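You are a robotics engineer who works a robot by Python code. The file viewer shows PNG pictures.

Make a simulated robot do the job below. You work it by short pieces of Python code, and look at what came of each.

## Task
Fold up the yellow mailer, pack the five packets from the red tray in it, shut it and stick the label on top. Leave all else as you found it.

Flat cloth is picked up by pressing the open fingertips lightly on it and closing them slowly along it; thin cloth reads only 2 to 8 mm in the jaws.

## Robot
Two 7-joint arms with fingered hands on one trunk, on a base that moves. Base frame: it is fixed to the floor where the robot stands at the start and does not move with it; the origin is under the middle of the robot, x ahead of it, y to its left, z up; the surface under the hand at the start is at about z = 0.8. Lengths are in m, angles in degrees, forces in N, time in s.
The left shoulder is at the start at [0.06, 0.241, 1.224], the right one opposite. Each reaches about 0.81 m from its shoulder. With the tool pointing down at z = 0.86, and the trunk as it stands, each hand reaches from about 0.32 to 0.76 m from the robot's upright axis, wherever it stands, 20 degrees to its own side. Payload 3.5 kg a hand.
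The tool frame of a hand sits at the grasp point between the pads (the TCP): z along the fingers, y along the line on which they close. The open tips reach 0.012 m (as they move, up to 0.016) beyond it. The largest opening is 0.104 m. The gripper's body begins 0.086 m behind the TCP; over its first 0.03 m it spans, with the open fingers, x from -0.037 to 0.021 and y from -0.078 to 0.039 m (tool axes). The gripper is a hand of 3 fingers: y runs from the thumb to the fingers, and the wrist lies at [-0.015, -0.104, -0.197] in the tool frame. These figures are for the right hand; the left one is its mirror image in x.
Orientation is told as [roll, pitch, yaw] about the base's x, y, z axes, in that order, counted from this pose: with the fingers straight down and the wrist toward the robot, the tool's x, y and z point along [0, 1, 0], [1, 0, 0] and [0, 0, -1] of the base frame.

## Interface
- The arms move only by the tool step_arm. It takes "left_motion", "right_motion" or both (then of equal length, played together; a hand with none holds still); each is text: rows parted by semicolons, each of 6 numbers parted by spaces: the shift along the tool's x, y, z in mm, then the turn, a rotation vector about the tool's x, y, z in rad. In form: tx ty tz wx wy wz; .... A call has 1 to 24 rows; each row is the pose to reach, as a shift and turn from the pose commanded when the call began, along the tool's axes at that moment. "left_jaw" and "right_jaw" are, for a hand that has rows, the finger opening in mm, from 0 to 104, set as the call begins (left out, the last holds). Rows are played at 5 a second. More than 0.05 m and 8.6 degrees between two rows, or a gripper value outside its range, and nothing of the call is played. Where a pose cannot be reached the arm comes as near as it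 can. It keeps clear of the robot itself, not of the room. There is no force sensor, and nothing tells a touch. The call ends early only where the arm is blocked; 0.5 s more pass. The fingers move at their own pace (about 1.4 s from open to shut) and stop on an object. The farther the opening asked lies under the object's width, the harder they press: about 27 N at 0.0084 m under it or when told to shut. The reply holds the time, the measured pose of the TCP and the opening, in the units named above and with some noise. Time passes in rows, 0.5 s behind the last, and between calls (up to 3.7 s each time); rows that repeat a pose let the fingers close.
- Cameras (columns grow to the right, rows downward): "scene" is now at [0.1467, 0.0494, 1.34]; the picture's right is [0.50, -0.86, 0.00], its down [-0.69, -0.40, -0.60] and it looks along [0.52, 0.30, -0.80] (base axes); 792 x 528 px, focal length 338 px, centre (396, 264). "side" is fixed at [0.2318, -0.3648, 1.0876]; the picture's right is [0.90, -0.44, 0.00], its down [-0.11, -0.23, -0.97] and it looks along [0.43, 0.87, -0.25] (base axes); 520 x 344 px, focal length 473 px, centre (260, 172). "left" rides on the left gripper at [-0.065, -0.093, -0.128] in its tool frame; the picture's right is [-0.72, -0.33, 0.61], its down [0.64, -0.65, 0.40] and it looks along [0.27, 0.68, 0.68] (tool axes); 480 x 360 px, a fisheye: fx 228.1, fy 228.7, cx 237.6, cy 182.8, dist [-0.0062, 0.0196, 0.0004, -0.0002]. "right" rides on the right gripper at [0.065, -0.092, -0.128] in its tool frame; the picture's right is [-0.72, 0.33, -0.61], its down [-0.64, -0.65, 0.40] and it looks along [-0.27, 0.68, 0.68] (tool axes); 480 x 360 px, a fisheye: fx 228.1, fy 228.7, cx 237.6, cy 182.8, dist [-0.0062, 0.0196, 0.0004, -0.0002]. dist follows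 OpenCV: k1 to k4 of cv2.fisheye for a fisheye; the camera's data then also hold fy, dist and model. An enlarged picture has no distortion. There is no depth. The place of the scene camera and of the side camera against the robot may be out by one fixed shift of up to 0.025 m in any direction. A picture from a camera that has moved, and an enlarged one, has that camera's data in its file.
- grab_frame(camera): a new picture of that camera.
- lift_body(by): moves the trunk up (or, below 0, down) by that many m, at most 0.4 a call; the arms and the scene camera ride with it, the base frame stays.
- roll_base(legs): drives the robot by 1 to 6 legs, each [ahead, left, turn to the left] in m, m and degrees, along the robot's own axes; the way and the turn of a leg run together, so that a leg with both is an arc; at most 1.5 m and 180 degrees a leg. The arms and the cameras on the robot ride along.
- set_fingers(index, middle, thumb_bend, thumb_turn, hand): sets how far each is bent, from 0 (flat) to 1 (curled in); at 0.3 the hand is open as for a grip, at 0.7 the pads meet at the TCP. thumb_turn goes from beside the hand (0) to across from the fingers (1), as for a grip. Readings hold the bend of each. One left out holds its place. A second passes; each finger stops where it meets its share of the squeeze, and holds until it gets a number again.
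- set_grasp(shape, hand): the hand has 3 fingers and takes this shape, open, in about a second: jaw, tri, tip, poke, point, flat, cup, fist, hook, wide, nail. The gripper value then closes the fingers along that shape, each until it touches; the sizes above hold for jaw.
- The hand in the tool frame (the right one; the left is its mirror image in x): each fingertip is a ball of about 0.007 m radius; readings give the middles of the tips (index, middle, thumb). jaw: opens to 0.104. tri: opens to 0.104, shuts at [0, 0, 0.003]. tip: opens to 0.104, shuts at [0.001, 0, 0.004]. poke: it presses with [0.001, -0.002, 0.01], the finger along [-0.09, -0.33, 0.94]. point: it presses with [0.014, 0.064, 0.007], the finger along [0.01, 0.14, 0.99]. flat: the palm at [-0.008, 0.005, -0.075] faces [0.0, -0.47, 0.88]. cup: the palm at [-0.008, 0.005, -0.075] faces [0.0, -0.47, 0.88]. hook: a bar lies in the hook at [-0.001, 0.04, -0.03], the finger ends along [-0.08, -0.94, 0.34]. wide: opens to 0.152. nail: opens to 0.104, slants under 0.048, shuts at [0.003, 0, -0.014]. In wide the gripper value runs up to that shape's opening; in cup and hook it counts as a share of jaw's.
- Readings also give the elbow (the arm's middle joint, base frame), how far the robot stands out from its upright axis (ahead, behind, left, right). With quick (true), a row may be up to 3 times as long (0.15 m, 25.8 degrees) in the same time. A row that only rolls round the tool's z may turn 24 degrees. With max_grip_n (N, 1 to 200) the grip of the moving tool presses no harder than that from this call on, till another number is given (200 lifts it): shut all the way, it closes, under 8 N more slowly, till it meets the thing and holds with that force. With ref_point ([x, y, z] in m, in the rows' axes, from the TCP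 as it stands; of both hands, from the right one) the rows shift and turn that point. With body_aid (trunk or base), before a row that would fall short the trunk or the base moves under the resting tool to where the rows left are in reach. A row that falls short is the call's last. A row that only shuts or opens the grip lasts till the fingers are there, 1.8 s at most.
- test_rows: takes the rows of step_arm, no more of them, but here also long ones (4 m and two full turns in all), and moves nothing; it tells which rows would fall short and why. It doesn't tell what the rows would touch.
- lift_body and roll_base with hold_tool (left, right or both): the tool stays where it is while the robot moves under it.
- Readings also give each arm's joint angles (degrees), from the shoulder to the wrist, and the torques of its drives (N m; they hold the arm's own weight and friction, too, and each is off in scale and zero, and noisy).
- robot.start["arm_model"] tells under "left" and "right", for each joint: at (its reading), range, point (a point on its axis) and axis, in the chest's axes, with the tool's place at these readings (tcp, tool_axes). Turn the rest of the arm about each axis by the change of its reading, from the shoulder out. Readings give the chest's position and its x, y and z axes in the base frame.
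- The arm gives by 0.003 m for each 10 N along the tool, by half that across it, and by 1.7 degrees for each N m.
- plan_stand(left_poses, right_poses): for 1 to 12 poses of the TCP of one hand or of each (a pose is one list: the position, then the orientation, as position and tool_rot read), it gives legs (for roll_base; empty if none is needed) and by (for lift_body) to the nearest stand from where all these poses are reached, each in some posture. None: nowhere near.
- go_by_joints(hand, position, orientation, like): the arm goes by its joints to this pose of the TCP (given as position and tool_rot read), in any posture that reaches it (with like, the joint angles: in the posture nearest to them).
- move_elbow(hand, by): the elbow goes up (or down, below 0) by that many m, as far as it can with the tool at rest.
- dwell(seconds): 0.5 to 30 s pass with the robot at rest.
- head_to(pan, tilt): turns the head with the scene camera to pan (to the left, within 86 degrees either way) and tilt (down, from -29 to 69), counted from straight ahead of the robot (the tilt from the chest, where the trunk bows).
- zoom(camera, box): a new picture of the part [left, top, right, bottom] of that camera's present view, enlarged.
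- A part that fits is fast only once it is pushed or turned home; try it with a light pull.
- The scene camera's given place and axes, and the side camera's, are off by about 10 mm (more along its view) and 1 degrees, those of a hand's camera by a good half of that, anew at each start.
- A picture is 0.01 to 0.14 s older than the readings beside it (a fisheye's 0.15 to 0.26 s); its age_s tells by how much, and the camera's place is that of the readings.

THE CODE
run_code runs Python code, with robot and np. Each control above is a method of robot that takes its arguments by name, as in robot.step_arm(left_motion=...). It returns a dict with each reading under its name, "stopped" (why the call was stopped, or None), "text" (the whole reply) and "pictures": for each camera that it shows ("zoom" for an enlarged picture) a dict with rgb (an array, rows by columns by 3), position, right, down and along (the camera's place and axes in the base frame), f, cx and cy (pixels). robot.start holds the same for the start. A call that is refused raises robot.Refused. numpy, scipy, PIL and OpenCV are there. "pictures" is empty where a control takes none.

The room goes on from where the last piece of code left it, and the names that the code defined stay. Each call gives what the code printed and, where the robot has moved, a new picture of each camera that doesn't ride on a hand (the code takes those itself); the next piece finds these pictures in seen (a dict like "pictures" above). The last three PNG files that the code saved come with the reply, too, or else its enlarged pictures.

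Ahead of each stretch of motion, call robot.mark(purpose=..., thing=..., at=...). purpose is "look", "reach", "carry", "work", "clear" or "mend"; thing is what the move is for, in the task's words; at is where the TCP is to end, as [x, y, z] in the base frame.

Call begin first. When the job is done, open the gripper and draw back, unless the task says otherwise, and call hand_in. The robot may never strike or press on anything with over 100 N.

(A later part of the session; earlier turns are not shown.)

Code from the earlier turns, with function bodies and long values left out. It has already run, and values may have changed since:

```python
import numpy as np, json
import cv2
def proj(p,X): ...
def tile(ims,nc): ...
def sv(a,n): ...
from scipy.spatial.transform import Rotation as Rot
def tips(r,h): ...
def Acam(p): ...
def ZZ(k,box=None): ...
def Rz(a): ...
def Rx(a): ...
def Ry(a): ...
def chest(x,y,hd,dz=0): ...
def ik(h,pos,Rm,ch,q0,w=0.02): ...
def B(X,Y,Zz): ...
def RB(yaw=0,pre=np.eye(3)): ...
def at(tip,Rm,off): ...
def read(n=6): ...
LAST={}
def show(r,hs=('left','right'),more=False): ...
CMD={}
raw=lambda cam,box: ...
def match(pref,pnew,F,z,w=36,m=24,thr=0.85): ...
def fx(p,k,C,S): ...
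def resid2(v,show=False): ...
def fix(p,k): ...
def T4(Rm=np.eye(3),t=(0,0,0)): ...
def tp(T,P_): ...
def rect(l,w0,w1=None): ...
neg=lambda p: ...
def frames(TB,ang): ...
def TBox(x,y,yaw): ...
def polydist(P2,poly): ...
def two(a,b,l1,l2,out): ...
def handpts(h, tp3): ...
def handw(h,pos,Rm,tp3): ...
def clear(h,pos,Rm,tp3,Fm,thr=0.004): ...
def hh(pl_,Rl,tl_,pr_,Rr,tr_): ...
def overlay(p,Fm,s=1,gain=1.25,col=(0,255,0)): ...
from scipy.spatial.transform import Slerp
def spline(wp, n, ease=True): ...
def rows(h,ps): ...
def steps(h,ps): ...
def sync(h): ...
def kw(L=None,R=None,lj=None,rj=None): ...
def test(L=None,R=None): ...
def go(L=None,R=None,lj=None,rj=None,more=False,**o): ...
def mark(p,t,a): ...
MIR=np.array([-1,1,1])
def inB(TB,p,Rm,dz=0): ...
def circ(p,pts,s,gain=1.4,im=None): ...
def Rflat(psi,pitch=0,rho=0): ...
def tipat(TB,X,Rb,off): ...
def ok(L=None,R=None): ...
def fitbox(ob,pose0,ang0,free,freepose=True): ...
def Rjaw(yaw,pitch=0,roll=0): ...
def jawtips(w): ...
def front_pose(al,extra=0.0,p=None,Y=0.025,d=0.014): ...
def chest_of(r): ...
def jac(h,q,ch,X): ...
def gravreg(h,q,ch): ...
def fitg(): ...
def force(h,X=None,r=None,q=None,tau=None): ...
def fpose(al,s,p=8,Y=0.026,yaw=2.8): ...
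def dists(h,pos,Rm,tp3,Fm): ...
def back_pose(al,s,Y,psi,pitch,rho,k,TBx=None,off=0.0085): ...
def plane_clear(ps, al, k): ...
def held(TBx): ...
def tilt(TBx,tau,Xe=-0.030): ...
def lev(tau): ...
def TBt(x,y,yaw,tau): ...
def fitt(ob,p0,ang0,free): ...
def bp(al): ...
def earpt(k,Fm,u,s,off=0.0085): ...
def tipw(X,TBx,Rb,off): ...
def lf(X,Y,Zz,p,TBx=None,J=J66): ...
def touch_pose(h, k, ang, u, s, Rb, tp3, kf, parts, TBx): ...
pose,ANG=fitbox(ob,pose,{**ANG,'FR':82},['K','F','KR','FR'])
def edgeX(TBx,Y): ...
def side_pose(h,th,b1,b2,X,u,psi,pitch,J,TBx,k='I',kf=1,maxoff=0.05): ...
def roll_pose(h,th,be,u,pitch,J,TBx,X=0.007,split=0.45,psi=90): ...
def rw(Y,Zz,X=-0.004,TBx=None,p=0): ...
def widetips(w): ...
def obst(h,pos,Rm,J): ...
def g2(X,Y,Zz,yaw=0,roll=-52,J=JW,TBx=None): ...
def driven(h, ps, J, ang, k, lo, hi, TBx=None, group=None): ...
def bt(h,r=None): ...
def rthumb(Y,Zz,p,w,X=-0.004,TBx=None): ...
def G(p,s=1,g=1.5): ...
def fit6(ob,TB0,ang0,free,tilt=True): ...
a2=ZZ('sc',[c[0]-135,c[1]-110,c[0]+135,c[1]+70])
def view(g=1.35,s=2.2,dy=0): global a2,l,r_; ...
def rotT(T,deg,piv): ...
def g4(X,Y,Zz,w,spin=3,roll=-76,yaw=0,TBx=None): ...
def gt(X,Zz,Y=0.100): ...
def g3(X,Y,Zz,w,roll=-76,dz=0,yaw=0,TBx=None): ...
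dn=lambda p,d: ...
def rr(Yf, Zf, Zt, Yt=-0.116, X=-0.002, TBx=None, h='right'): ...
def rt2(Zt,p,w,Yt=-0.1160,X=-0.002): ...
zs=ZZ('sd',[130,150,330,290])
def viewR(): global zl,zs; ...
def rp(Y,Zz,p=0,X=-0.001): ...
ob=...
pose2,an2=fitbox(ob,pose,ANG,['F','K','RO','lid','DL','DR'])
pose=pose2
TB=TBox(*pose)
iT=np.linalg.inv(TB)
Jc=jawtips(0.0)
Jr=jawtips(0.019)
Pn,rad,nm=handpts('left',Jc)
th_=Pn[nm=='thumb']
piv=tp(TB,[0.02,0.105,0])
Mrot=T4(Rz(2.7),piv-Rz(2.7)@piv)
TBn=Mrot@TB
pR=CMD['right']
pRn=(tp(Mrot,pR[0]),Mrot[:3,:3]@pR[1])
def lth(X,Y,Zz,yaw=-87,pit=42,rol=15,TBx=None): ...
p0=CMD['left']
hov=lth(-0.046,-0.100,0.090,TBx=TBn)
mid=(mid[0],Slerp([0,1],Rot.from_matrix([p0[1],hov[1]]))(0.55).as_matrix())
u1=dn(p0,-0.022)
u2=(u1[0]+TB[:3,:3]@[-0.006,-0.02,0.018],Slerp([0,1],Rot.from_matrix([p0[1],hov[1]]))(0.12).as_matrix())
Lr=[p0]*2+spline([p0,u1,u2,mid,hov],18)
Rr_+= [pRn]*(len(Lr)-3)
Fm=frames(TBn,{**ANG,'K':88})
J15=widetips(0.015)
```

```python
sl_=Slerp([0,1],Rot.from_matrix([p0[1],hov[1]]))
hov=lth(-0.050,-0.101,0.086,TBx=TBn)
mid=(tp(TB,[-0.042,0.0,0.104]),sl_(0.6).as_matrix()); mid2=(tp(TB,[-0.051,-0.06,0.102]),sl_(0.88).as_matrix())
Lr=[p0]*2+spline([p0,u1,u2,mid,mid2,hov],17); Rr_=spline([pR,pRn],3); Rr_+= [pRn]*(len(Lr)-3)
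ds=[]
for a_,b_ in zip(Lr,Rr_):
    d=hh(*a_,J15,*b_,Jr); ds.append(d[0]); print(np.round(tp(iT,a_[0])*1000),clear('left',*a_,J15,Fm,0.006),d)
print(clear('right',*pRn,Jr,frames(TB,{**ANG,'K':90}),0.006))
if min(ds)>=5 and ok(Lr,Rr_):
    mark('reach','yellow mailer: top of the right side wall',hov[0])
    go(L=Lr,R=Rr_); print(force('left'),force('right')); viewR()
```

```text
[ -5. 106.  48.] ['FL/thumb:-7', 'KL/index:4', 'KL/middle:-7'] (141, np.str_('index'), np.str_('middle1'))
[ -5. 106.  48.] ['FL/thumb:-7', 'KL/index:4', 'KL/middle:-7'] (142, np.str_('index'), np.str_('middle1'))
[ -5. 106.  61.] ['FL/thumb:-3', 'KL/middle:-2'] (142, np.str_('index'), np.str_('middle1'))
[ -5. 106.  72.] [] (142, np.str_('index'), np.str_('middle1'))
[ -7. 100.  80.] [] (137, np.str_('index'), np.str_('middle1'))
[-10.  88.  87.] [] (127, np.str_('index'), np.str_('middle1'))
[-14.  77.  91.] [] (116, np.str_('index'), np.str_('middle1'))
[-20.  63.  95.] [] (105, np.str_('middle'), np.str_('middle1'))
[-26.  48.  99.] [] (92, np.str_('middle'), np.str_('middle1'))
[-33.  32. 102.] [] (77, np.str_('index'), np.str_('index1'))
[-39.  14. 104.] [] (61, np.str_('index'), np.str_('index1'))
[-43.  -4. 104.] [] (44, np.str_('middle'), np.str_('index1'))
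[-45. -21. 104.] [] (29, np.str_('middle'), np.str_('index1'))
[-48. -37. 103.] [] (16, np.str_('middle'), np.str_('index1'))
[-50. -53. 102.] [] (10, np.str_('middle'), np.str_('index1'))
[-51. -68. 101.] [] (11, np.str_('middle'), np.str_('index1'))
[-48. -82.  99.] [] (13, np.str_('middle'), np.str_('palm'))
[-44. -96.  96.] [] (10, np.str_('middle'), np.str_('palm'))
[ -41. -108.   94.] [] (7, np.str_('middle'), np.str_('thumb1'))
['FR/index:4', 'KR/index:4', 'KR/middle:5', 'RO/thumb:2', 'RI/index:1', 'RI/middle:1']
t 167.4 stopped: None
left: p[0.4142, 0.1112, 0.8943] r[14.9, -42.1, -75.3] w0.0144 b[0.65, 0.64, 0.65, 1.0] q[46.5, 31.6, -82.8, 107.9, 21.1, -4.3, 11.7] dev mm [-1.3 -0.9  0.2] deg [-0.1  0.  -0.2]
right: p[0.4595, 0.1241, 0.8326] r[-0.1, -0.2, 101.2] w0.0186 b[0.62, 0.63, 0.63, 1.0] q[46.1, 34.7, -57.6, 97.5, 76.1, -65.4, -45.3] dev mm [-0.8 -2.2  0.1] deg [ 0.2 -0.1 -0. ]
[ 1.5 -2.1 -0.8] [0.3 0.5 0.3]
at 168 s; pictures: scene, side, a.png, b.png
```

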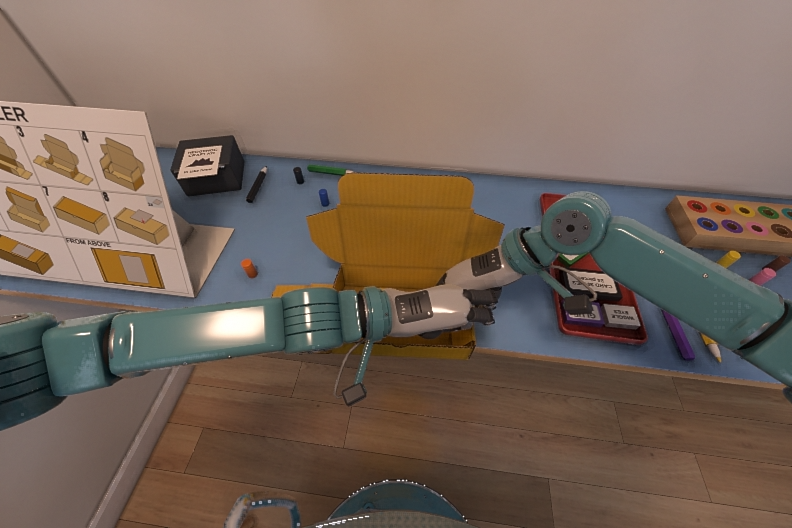

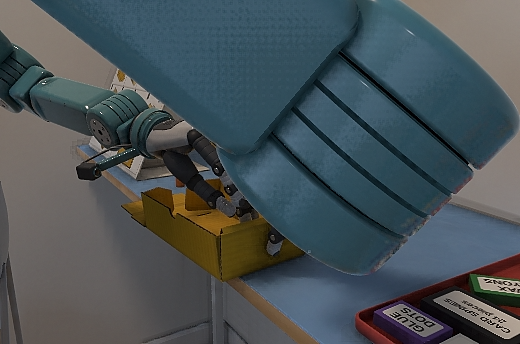

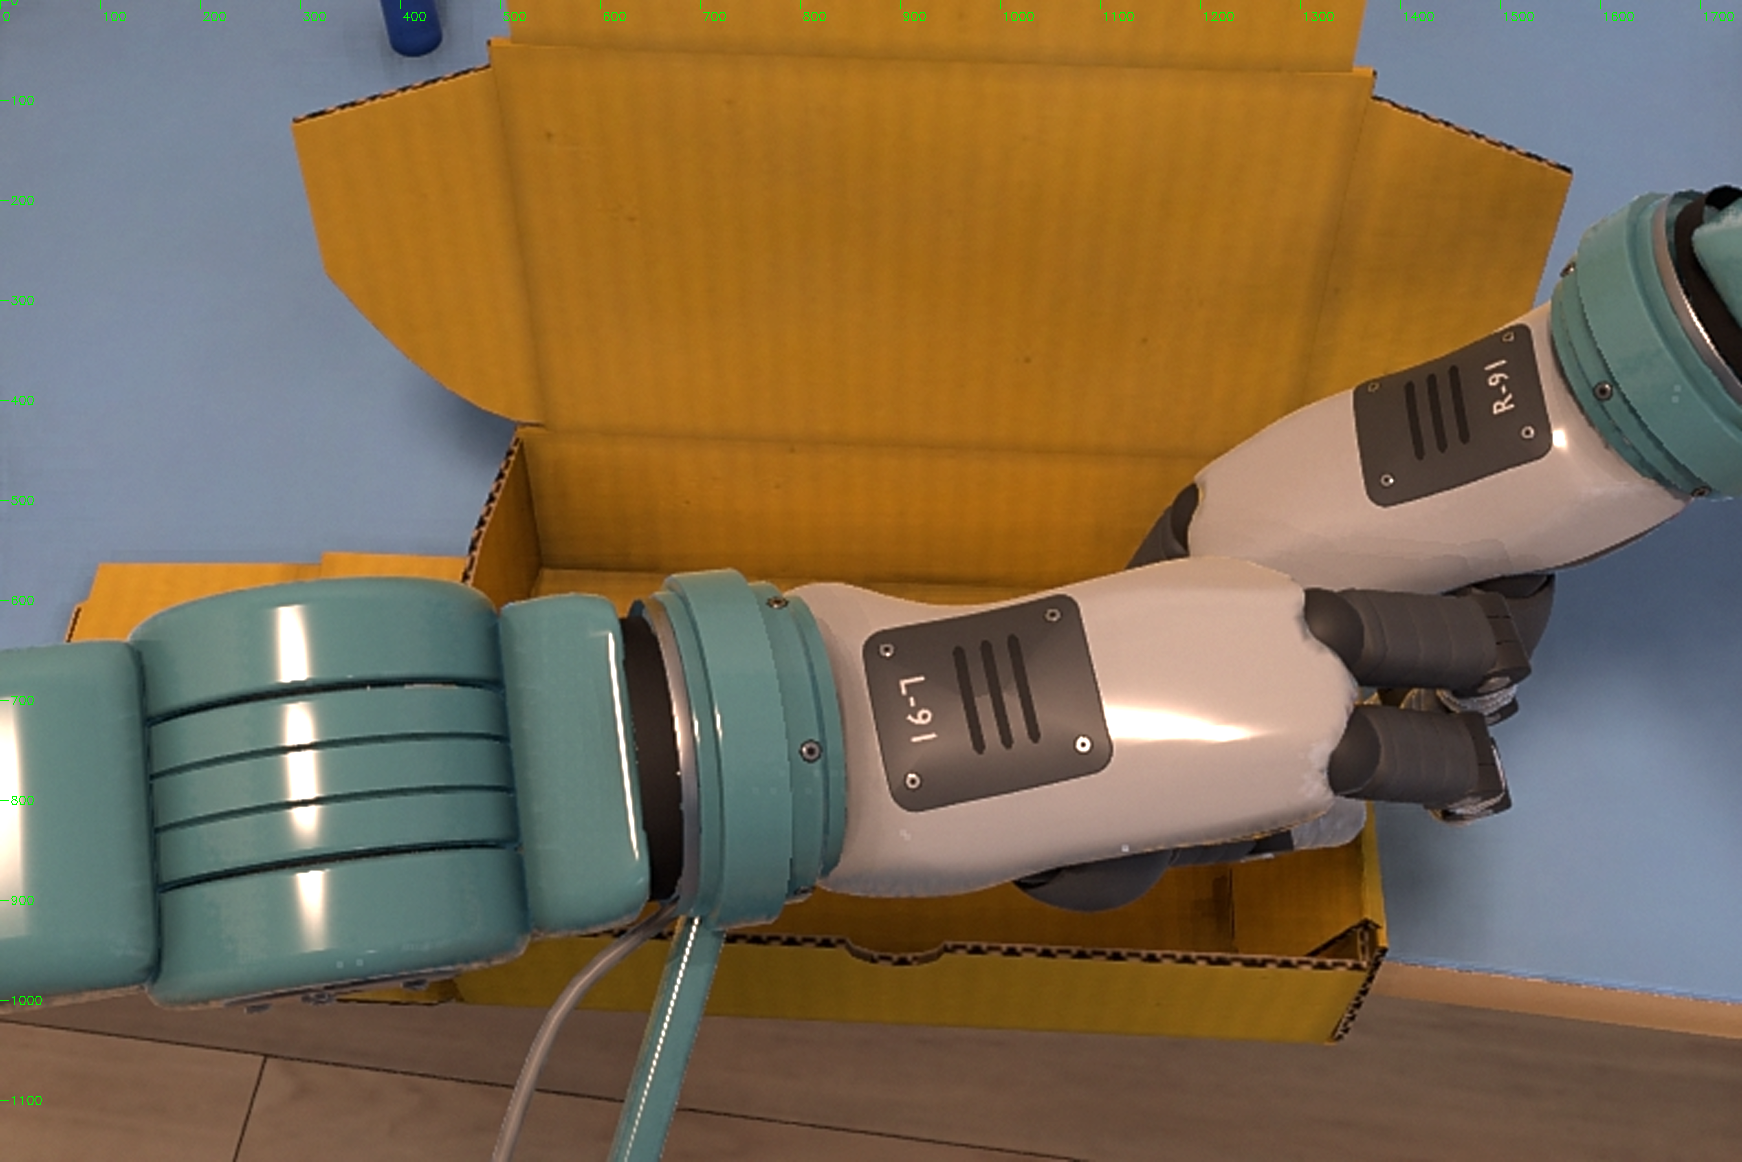

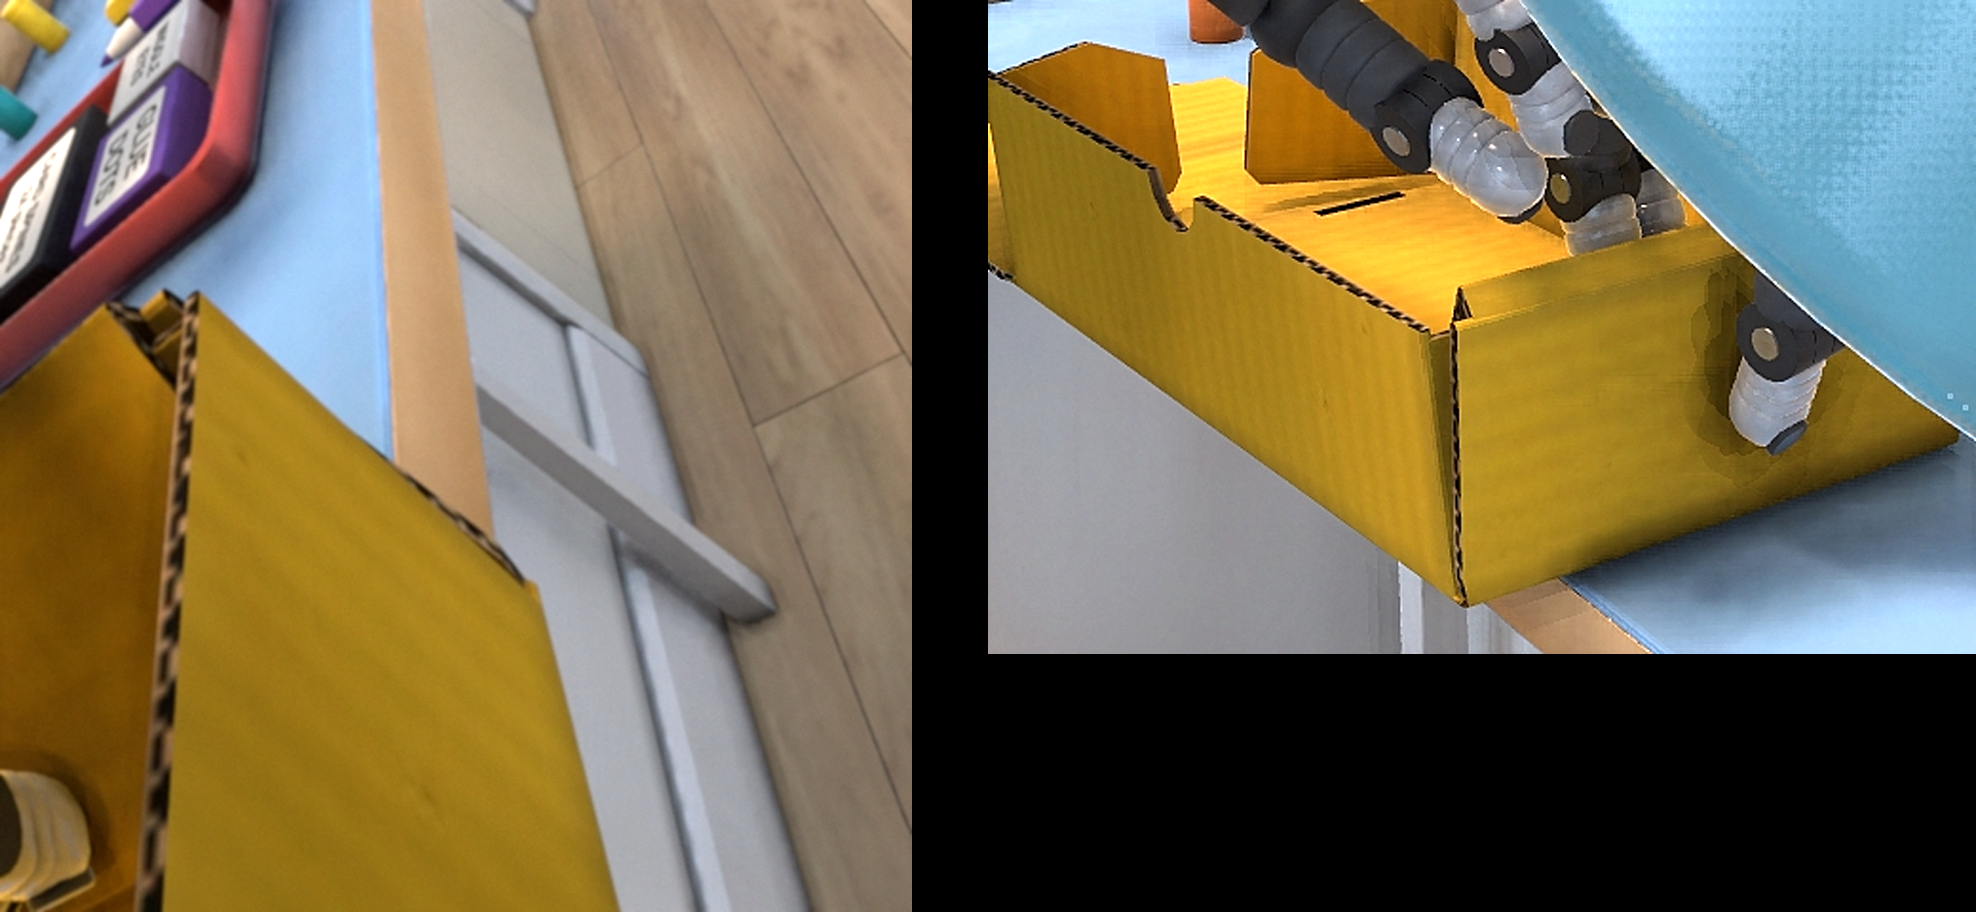

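```python
ob=[(a2,2.2,1364,965,'F',(0.057,0.1045)),(a2,2.2,1386,950,'RO',(0.057,-0.065)),(a2,2.2,1340,1040,'RO',(0,-0.065)),
    (a2,2.2,518,426,'K',(0.0575,0.1045)),(a2,2.2,490,41,'lid',(0.124,0.0965)),(a2,2.2,1374,71,'lid',(0.124,-0.0965)),(a2,2.2,295,121,'DL',(0.0485,-0.1)),(a2,2.2,1571,172,'DR',(0.0485,0.1)),
    (a2,2.2,323,552,'LO',(0.057,-0.065)),(a2,2.2,457,1000,'F',(0,-0.1045)),(zs,1.9,1463-988,602,'RO',(0,-0.065)),(zs,1.9,1454-988,322,'RO',(0.057,-0.065)),(zs,1.9,1424-988,332,'F',(0.057,0.1045)),(zs,1.9,1957-988,440,'RO',(0,0.065)),(zs,1.9,1462-988,290,'RS',(0.0075,-0.061)),(a2,2.2,1366,923,'RS',(0.0075,-0.061))]
pose2,an2=fitbox(ob,pose,ANG,['F','K','RO','RS','lid','DL','DR'])
pose=pose2; TB=TBox(*pose); iT=np.linalg.inv(TB); ANG.update({k:float(an2[k]) for k in ['F','K','RO','RS','lid','DL','DR']}); ANG['RI']=164-ANG['RS']+90-ANG['RO']
print(edgeX(TB,-0.104),edgeX(TB,0.104)); print(bt('left'),bt('right'))
Fm=frames(TB,ANG); print('ridge',tp(iT,tp(Fm['RI'],[0,0,0])))
zl=ZZ('L',[215,150,335,270]); print(proj(zl,tips(LAST,'left')))
im=overlay(zl,{k:Fm[k] for k in ['F','RO','RS','RI']},1.9,1.9)
for x in proj(zl,tips(LAST,'left')): cv2.circle(im,tuple(int(v) for v in (x+.5)*1.9),4,(255,0,0),-1)
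im2=overlay(zs,{k:Fm[k] for k in ['F','RO','RS']},1.9,1.9)
for x in proj(zs,tips(LAST,'left')): cv2.circle(im2,tuple(int(v) for v in (x+.5)*1.9),4,(255,0,0),-1)
sv(tile([im,im2],2),'b.png')
```

```text
pose [ 0.4382  0.2221 11.0141] {'F': 82.9, 'FR': 98.0, 'FL': 74.7, 'K': 81.0, 'lid': 2.5, 'DR': 3.6, 'KR': 98.0, 'KL': 86.2, 'RO': 88.8, 'RS': 28.7, 'RI': 121.0, 'DL': -0.0, 'LO': 0.0} res [0.5 1.7 3.  0.1 0.5 1.4 0.2 1.1 1.1 3.6 1.  2.7 1.3 0.7 1.4 0.6]
-0.040573769357493204 -0.02342138756415861
[[ -48.5 -119.7   99.2]
 [ -31.5 -115.4  103.4]
 [ -44.8  -95.8   81.3]] [[  -3.7  -84.2   28.7]
 [  12.2  -83.6   28.8]
 [   1.3 -116.9   29.6]]
ridge [ 5.55111512e-17 -1.05730603e-01  6.51400802e-02]
[[109.59055793 241.79961396]
 [ 45.56486012 289.7430835 ]
 [139.44361069 378.37066669]]
at 168 s; pictures: b.png
```

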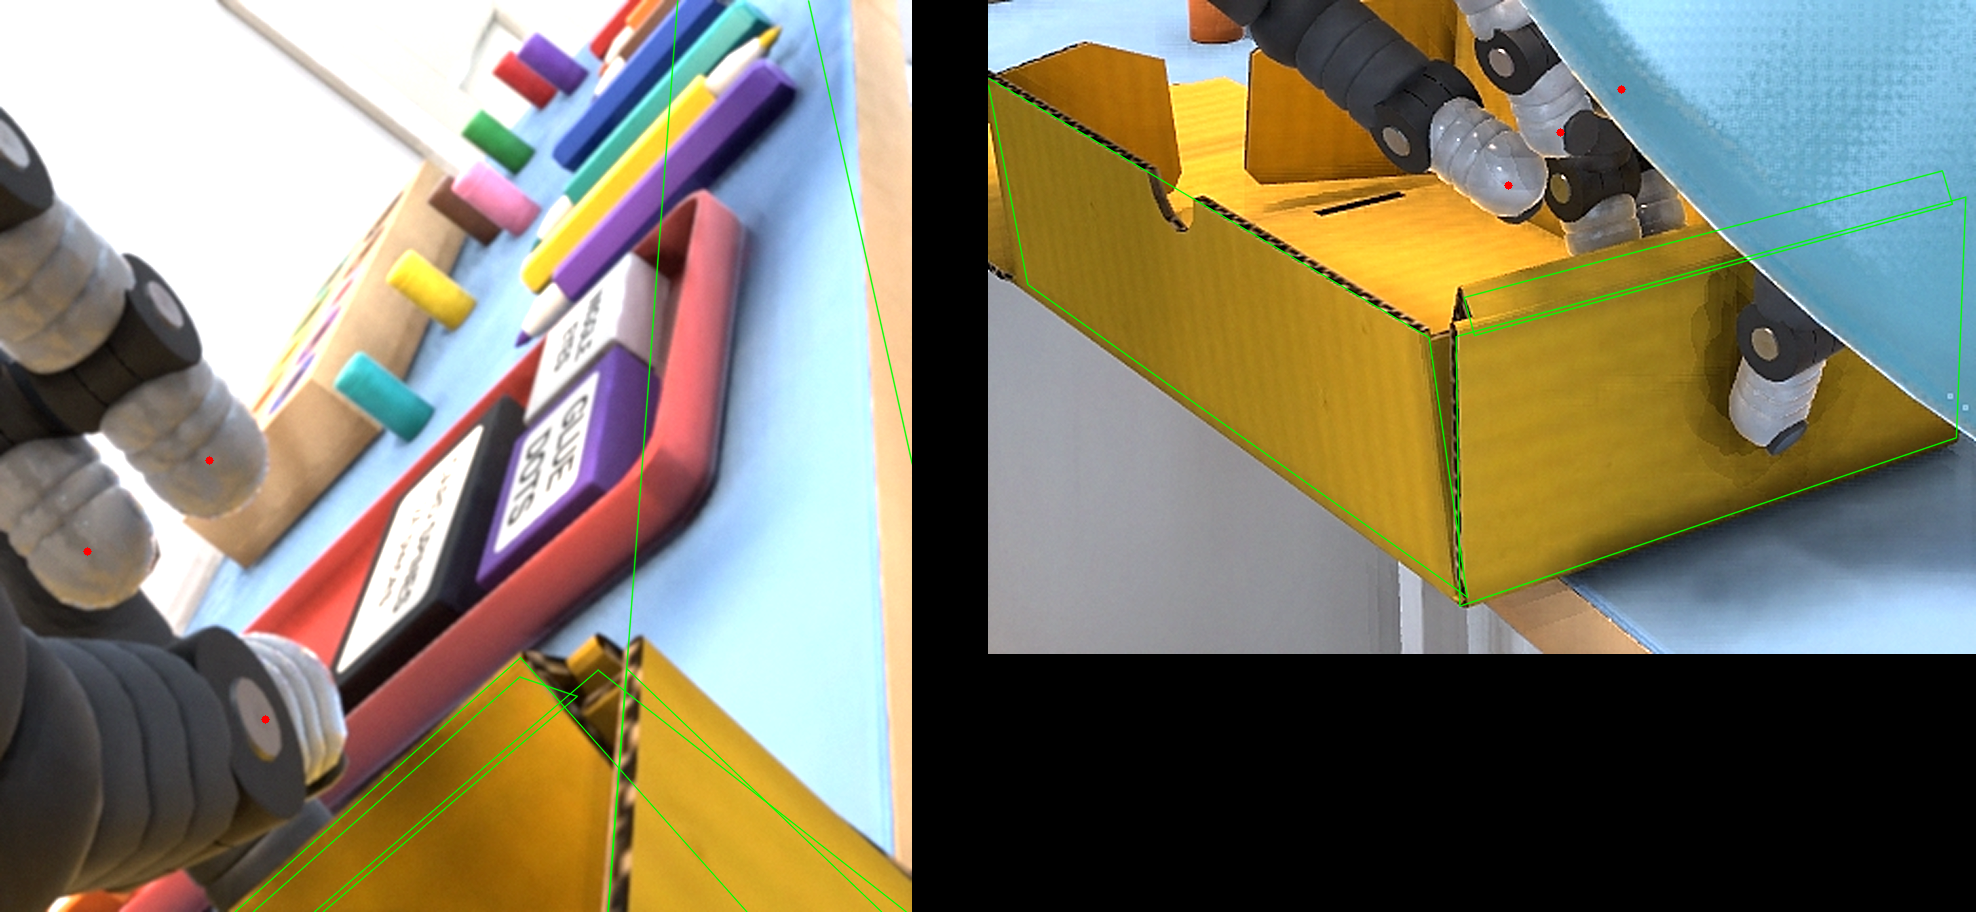

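```python
Lr=[lth(*x) for x in [(-0.045,-0.106,0.081),(-0.042,-0.1085,0.0745),(-0.041,-0.1065,0.068),(-0.041,-0.1045,0.062),(-0.041,-0.103,0.056)]]
ds=[hh(*a_,Jc,*CMD['right'],Jr) for a_ in Lr]; print(ds,[clear('left',*a_,Jc,Fm) for a_ in Lr[:3]])
if min(d[0] for d in ds)>=3 and ok(Lr):
    mark('work','yellow mailer: press the top of the right side wall down',Lr[-1][0])
    go(L=Lr,lj=0); print(bt('left'),force('left'),force('right'))
    view(); zl=ZZ('L',[215,170,335,290]); zs=ZZ('sd',[170,180,290,290]); sv(tile([G(zl,1.9,1.9),G(zs,2.2,1.9)],2),'b.png')
```

```text
[(11, np.str_('middle'), np.str_('thumb1')), (8, np.str_('middle'), np.str_('thumb1')), (9, np.str_('middle'), np.str_('thumb1')), (11, np.str_('middle1'), np.str_('thumb1')), (13, np.str_('middle1'), np.str_('palm'))] [[], ['RS/thumb:1', 'RI/thumb:1'], ['FR/thumb:3', 'RO/thumb:1', 'RS/thumb:-6', 'RI/thumb:-6']]
t 168.9 stopped: None
left: p[0.4155, 0.1061, 0.8686] r[15.3, -42.6, -76.6] w0.0 b[0.69, 0.71, 0.71, 1.0] q[46.4, 29.6, -85.4, 101.8, 20.7, 1.3, 11.0] dev mm [-2.4 -2.9  4.5] deg [-0.5 -0.4 -0.4]
right: p[0.4592, 0.124, 0.8322] r[-0.1, -0.2, 101.2] w0.0198 b[0.63, 0.63, 0.62, 1.0] q[46.1, 34.6, -57.6, 97.4, 76.1, -65.4, -45.4] dev mm [-1.1 -2.3 -0.3] deg [ 0.2 -0.1 -0. ]
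[[ -49.6 -118.8   68.4]
 [ -33.9 -113.6   71.3]
 [ -43.  -112.1   70.7]] [ 0.5 -1.9  6.4] [ 0.6  0.5 -0.2]
at 169 s; pictures: scene, side, a.png
```

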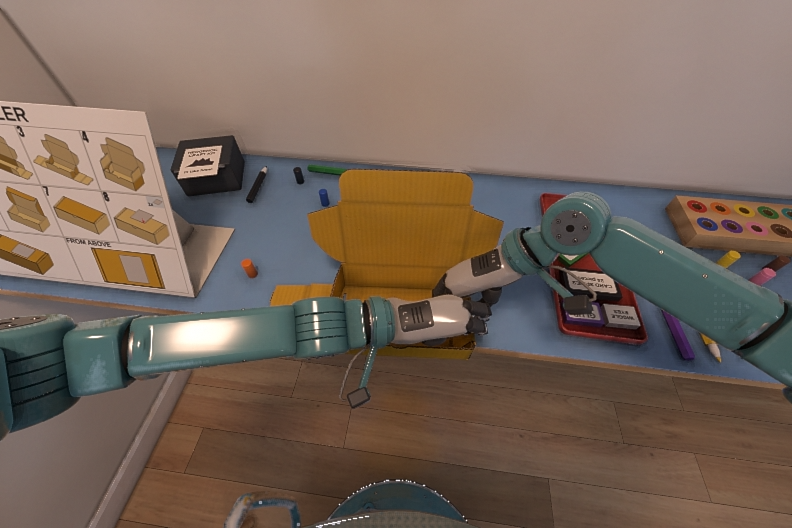

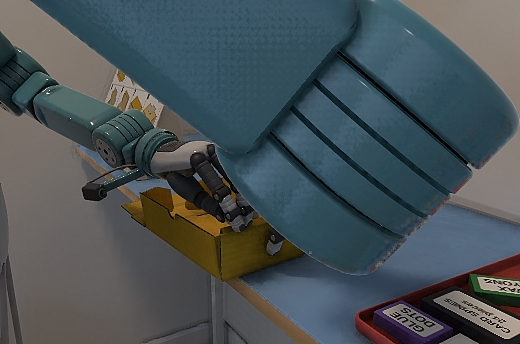

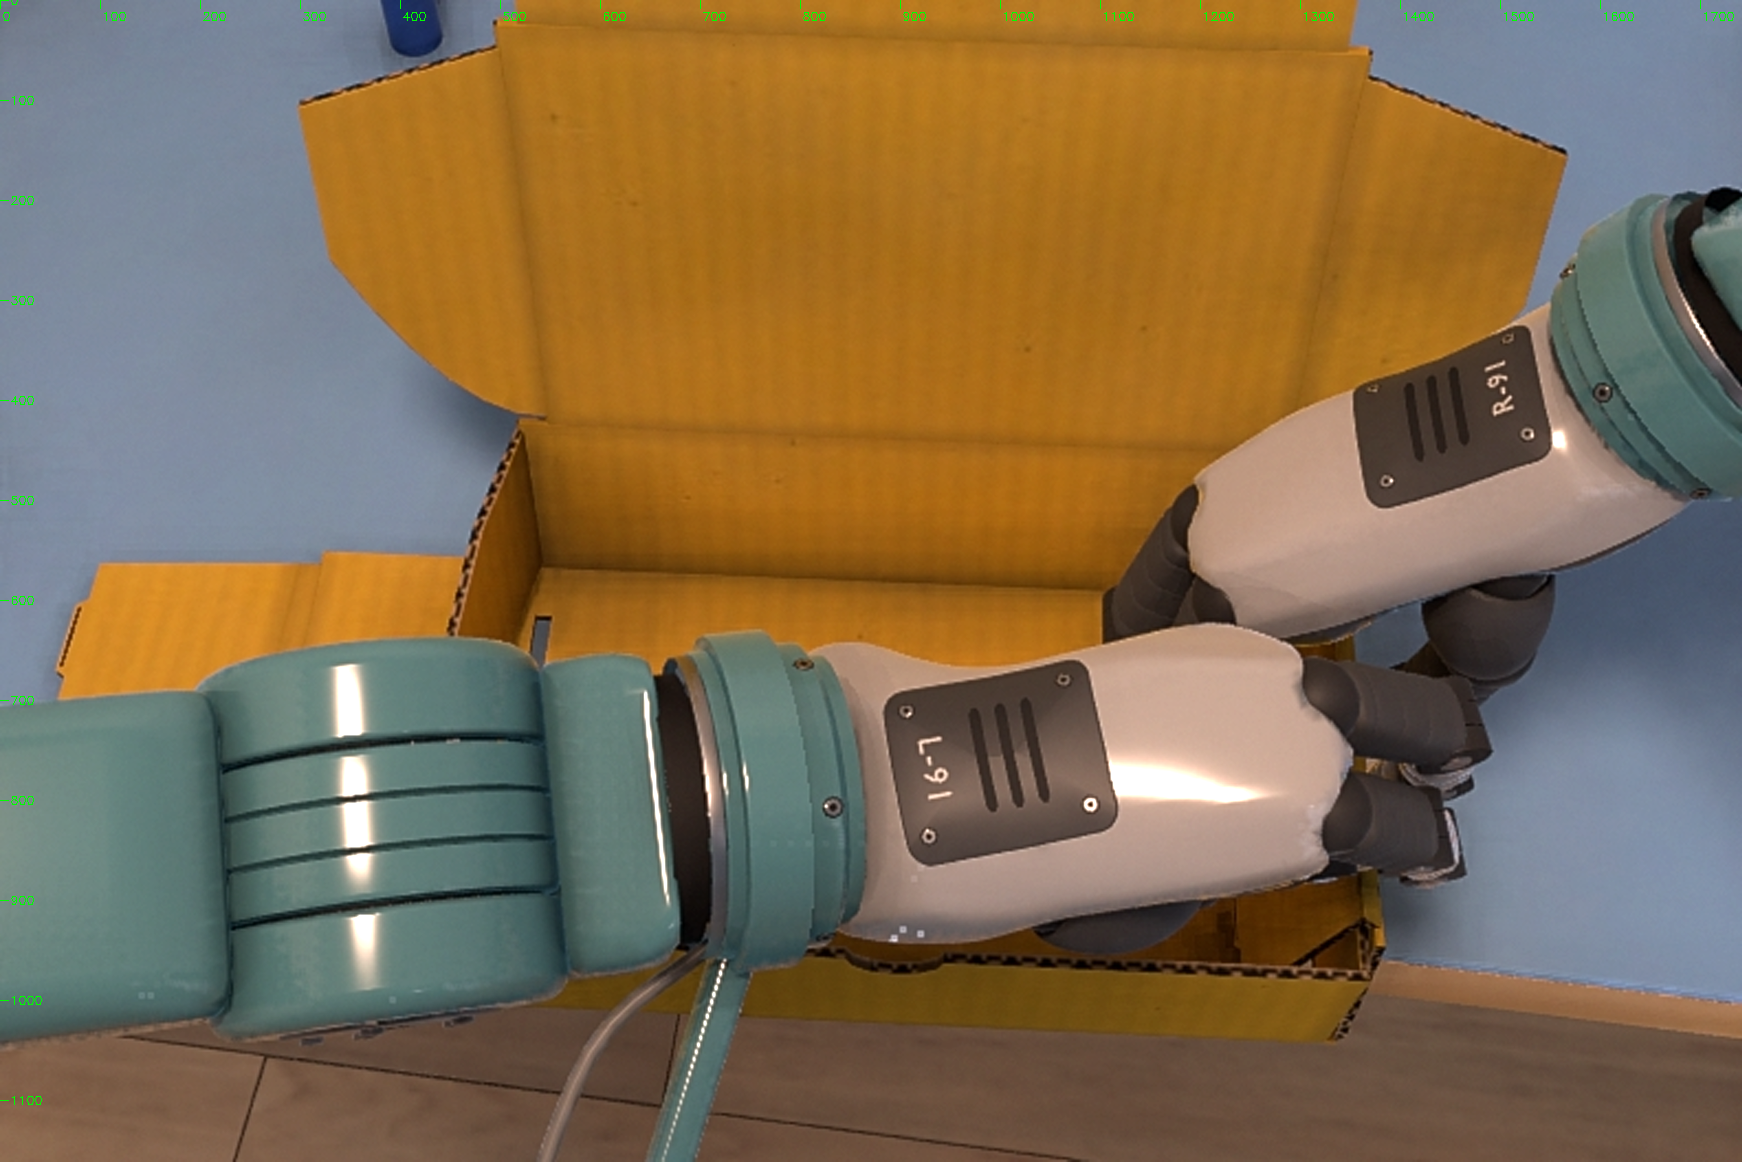

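```python
zl=ZZ('L',[215,150,335,270]); zs=ZZ('sd',[170,180,290,290]); sv(tile([G(zl,1.9,1.9),G(zs,2.0,1.9)],2),'b.png'); print(LAST['left_fingertips'],zs['rgb'].shape,zl['rgb'].shape)
```

```text
[[-0.0069, 0.0069, 0.0042], [0.0098, 0.0055, 0.0034], [0.0014, 0.0037, 0.0002]] (344, 520, 3) (480, 480, 3)
at 169 s; pictures: none, as the robot has not moved
```

View /workdir/runs/start0/b.png

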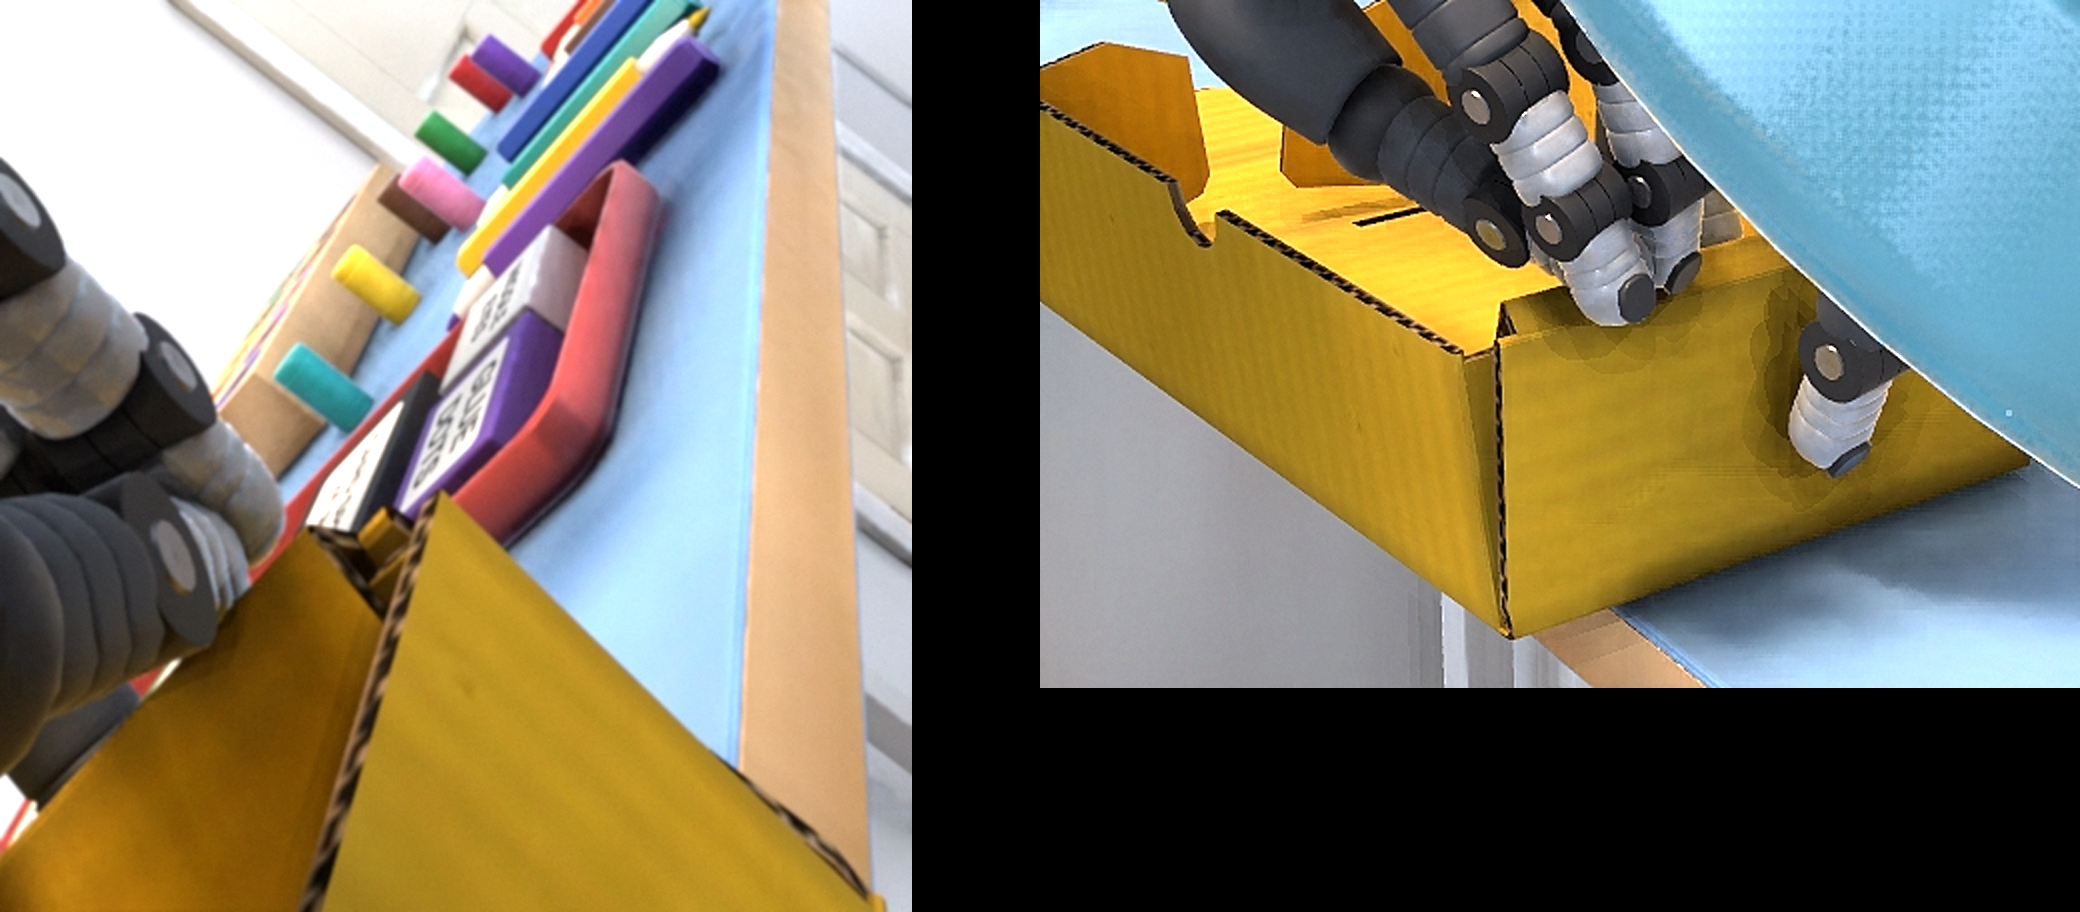

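```python
def lix(X,Y,Zz,yaw=-87,pit=42,rol=15,TBx=None): return tipat(TB if TBx is None else TBx,(X,Y,Zz),Rjaw(yaw,pit,rol),Jc[0]*MIR)
print(tp(iT,CMD['left'][0]+CMD['left'][1]@(Jc[0]*MIR)))
Lr=[lix(*x) for x in [(-0.046,-0.113,0.073),(-0.045,-0.1075,0.075),(-0.044,-0.1062,0.070),(-0.044,-0.1045,0.0645),(-0.044,-0.1025,0.059),(-0.044,-0.1015,0.055)]]
ds=[hh(*a_,Jc,*CMD['right'],Jr) for a_ in Lr]; print(ds,[clear('left',*a_,Jc,Fm) for a_ in Lr[:3]])
def viewT():
    global zl,zs
    view(); zl=ZZ('L',[215,150,335,270]); zs=ZZ('sd',[170,180,290,290]); sv(tile([G(zl,1.9,1.9),G(zs,1.85,1.9)],2),'b.png')
if min(d[0] for d in ds)>=3 and ok(Lr):
    mark('work','yellow mailer: press the top of the right side wall down',Lr[-1][0])
    go(L=Lr); print(bt('left'),force('left'),force('right'),LAST['left_fingertips']); viewT()
```

```text
[-0.04599591 -0.11593726  0.06465783]
[(10, np.str_('middle1'), np.str_('palm')), (9, np.str_('middle1'), np.str_('palm')), (10, np.str_('middle1'), np.str_('palm')), (11, np.str_('middle1'), np.str_('palm')), (12, np.str_('middle1'), np.str_('palm')), (13, np.str_('middle1'), np.str_('palm'))] [['FR/thumb:-2', 'RO/thumb:2', 'RS/index:2', 'RS/middle:3', 'RS/thumb:-3', 'RI/index:2', 'RI/middle:3', 'RI/thumb:-3'], ['FR/thumb:1', 'RS/index:2', 'RS/thumb:3', 'RI/index:2', 'RI/thumb:3'], ['FR/thumb:-1', 'RO/index:3', 'RS/index:-4', 'RS/middle:-0', 'RI/index:-4', 'RI/middle:-0', 'RI/thumb:2']]
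t 170.5 stopped: None
left: p[0.4159, 0.1198, 0.8686] r[15.5, -43.6, -77.2] w0.0 b[0.68, 0.7, 0.71, 1.0] q[47.0, 31.6, -86.2, 101.4, 20.8, 4.8, 11.4] dev mm [-1.2 -3.7 14.1] deg [-1.5 -0.7 -0.9]
right: p[0.4602, 0.124, 0.8319] r[-0.1, -0.1, 101.2] w0.0185 b[0.63, 0.62, 0.63, 1.0] q[46.1, 34.6, -57.6, 97.4, 76.1, -65.4, -45.4] dev mm [-0.1 -2.3 -0.6] deg [ 0.1 -0.1 -0. ]
[[ -46.  -106.5   68.6]
 [ -30.9  -99.8   72. ]
 [ -40.6  -99.3   73.8]] [ 0.1 -2.  20.5] [ 0.8 -0.1  0.2] [[-0.0065, 0.0077, 0.0051], [0.0101, 0.0055, 0.0027], [0.0013, 0.0062, -0.0017]]
at 171 s; pictures: scene, side, a.png, b.png
```

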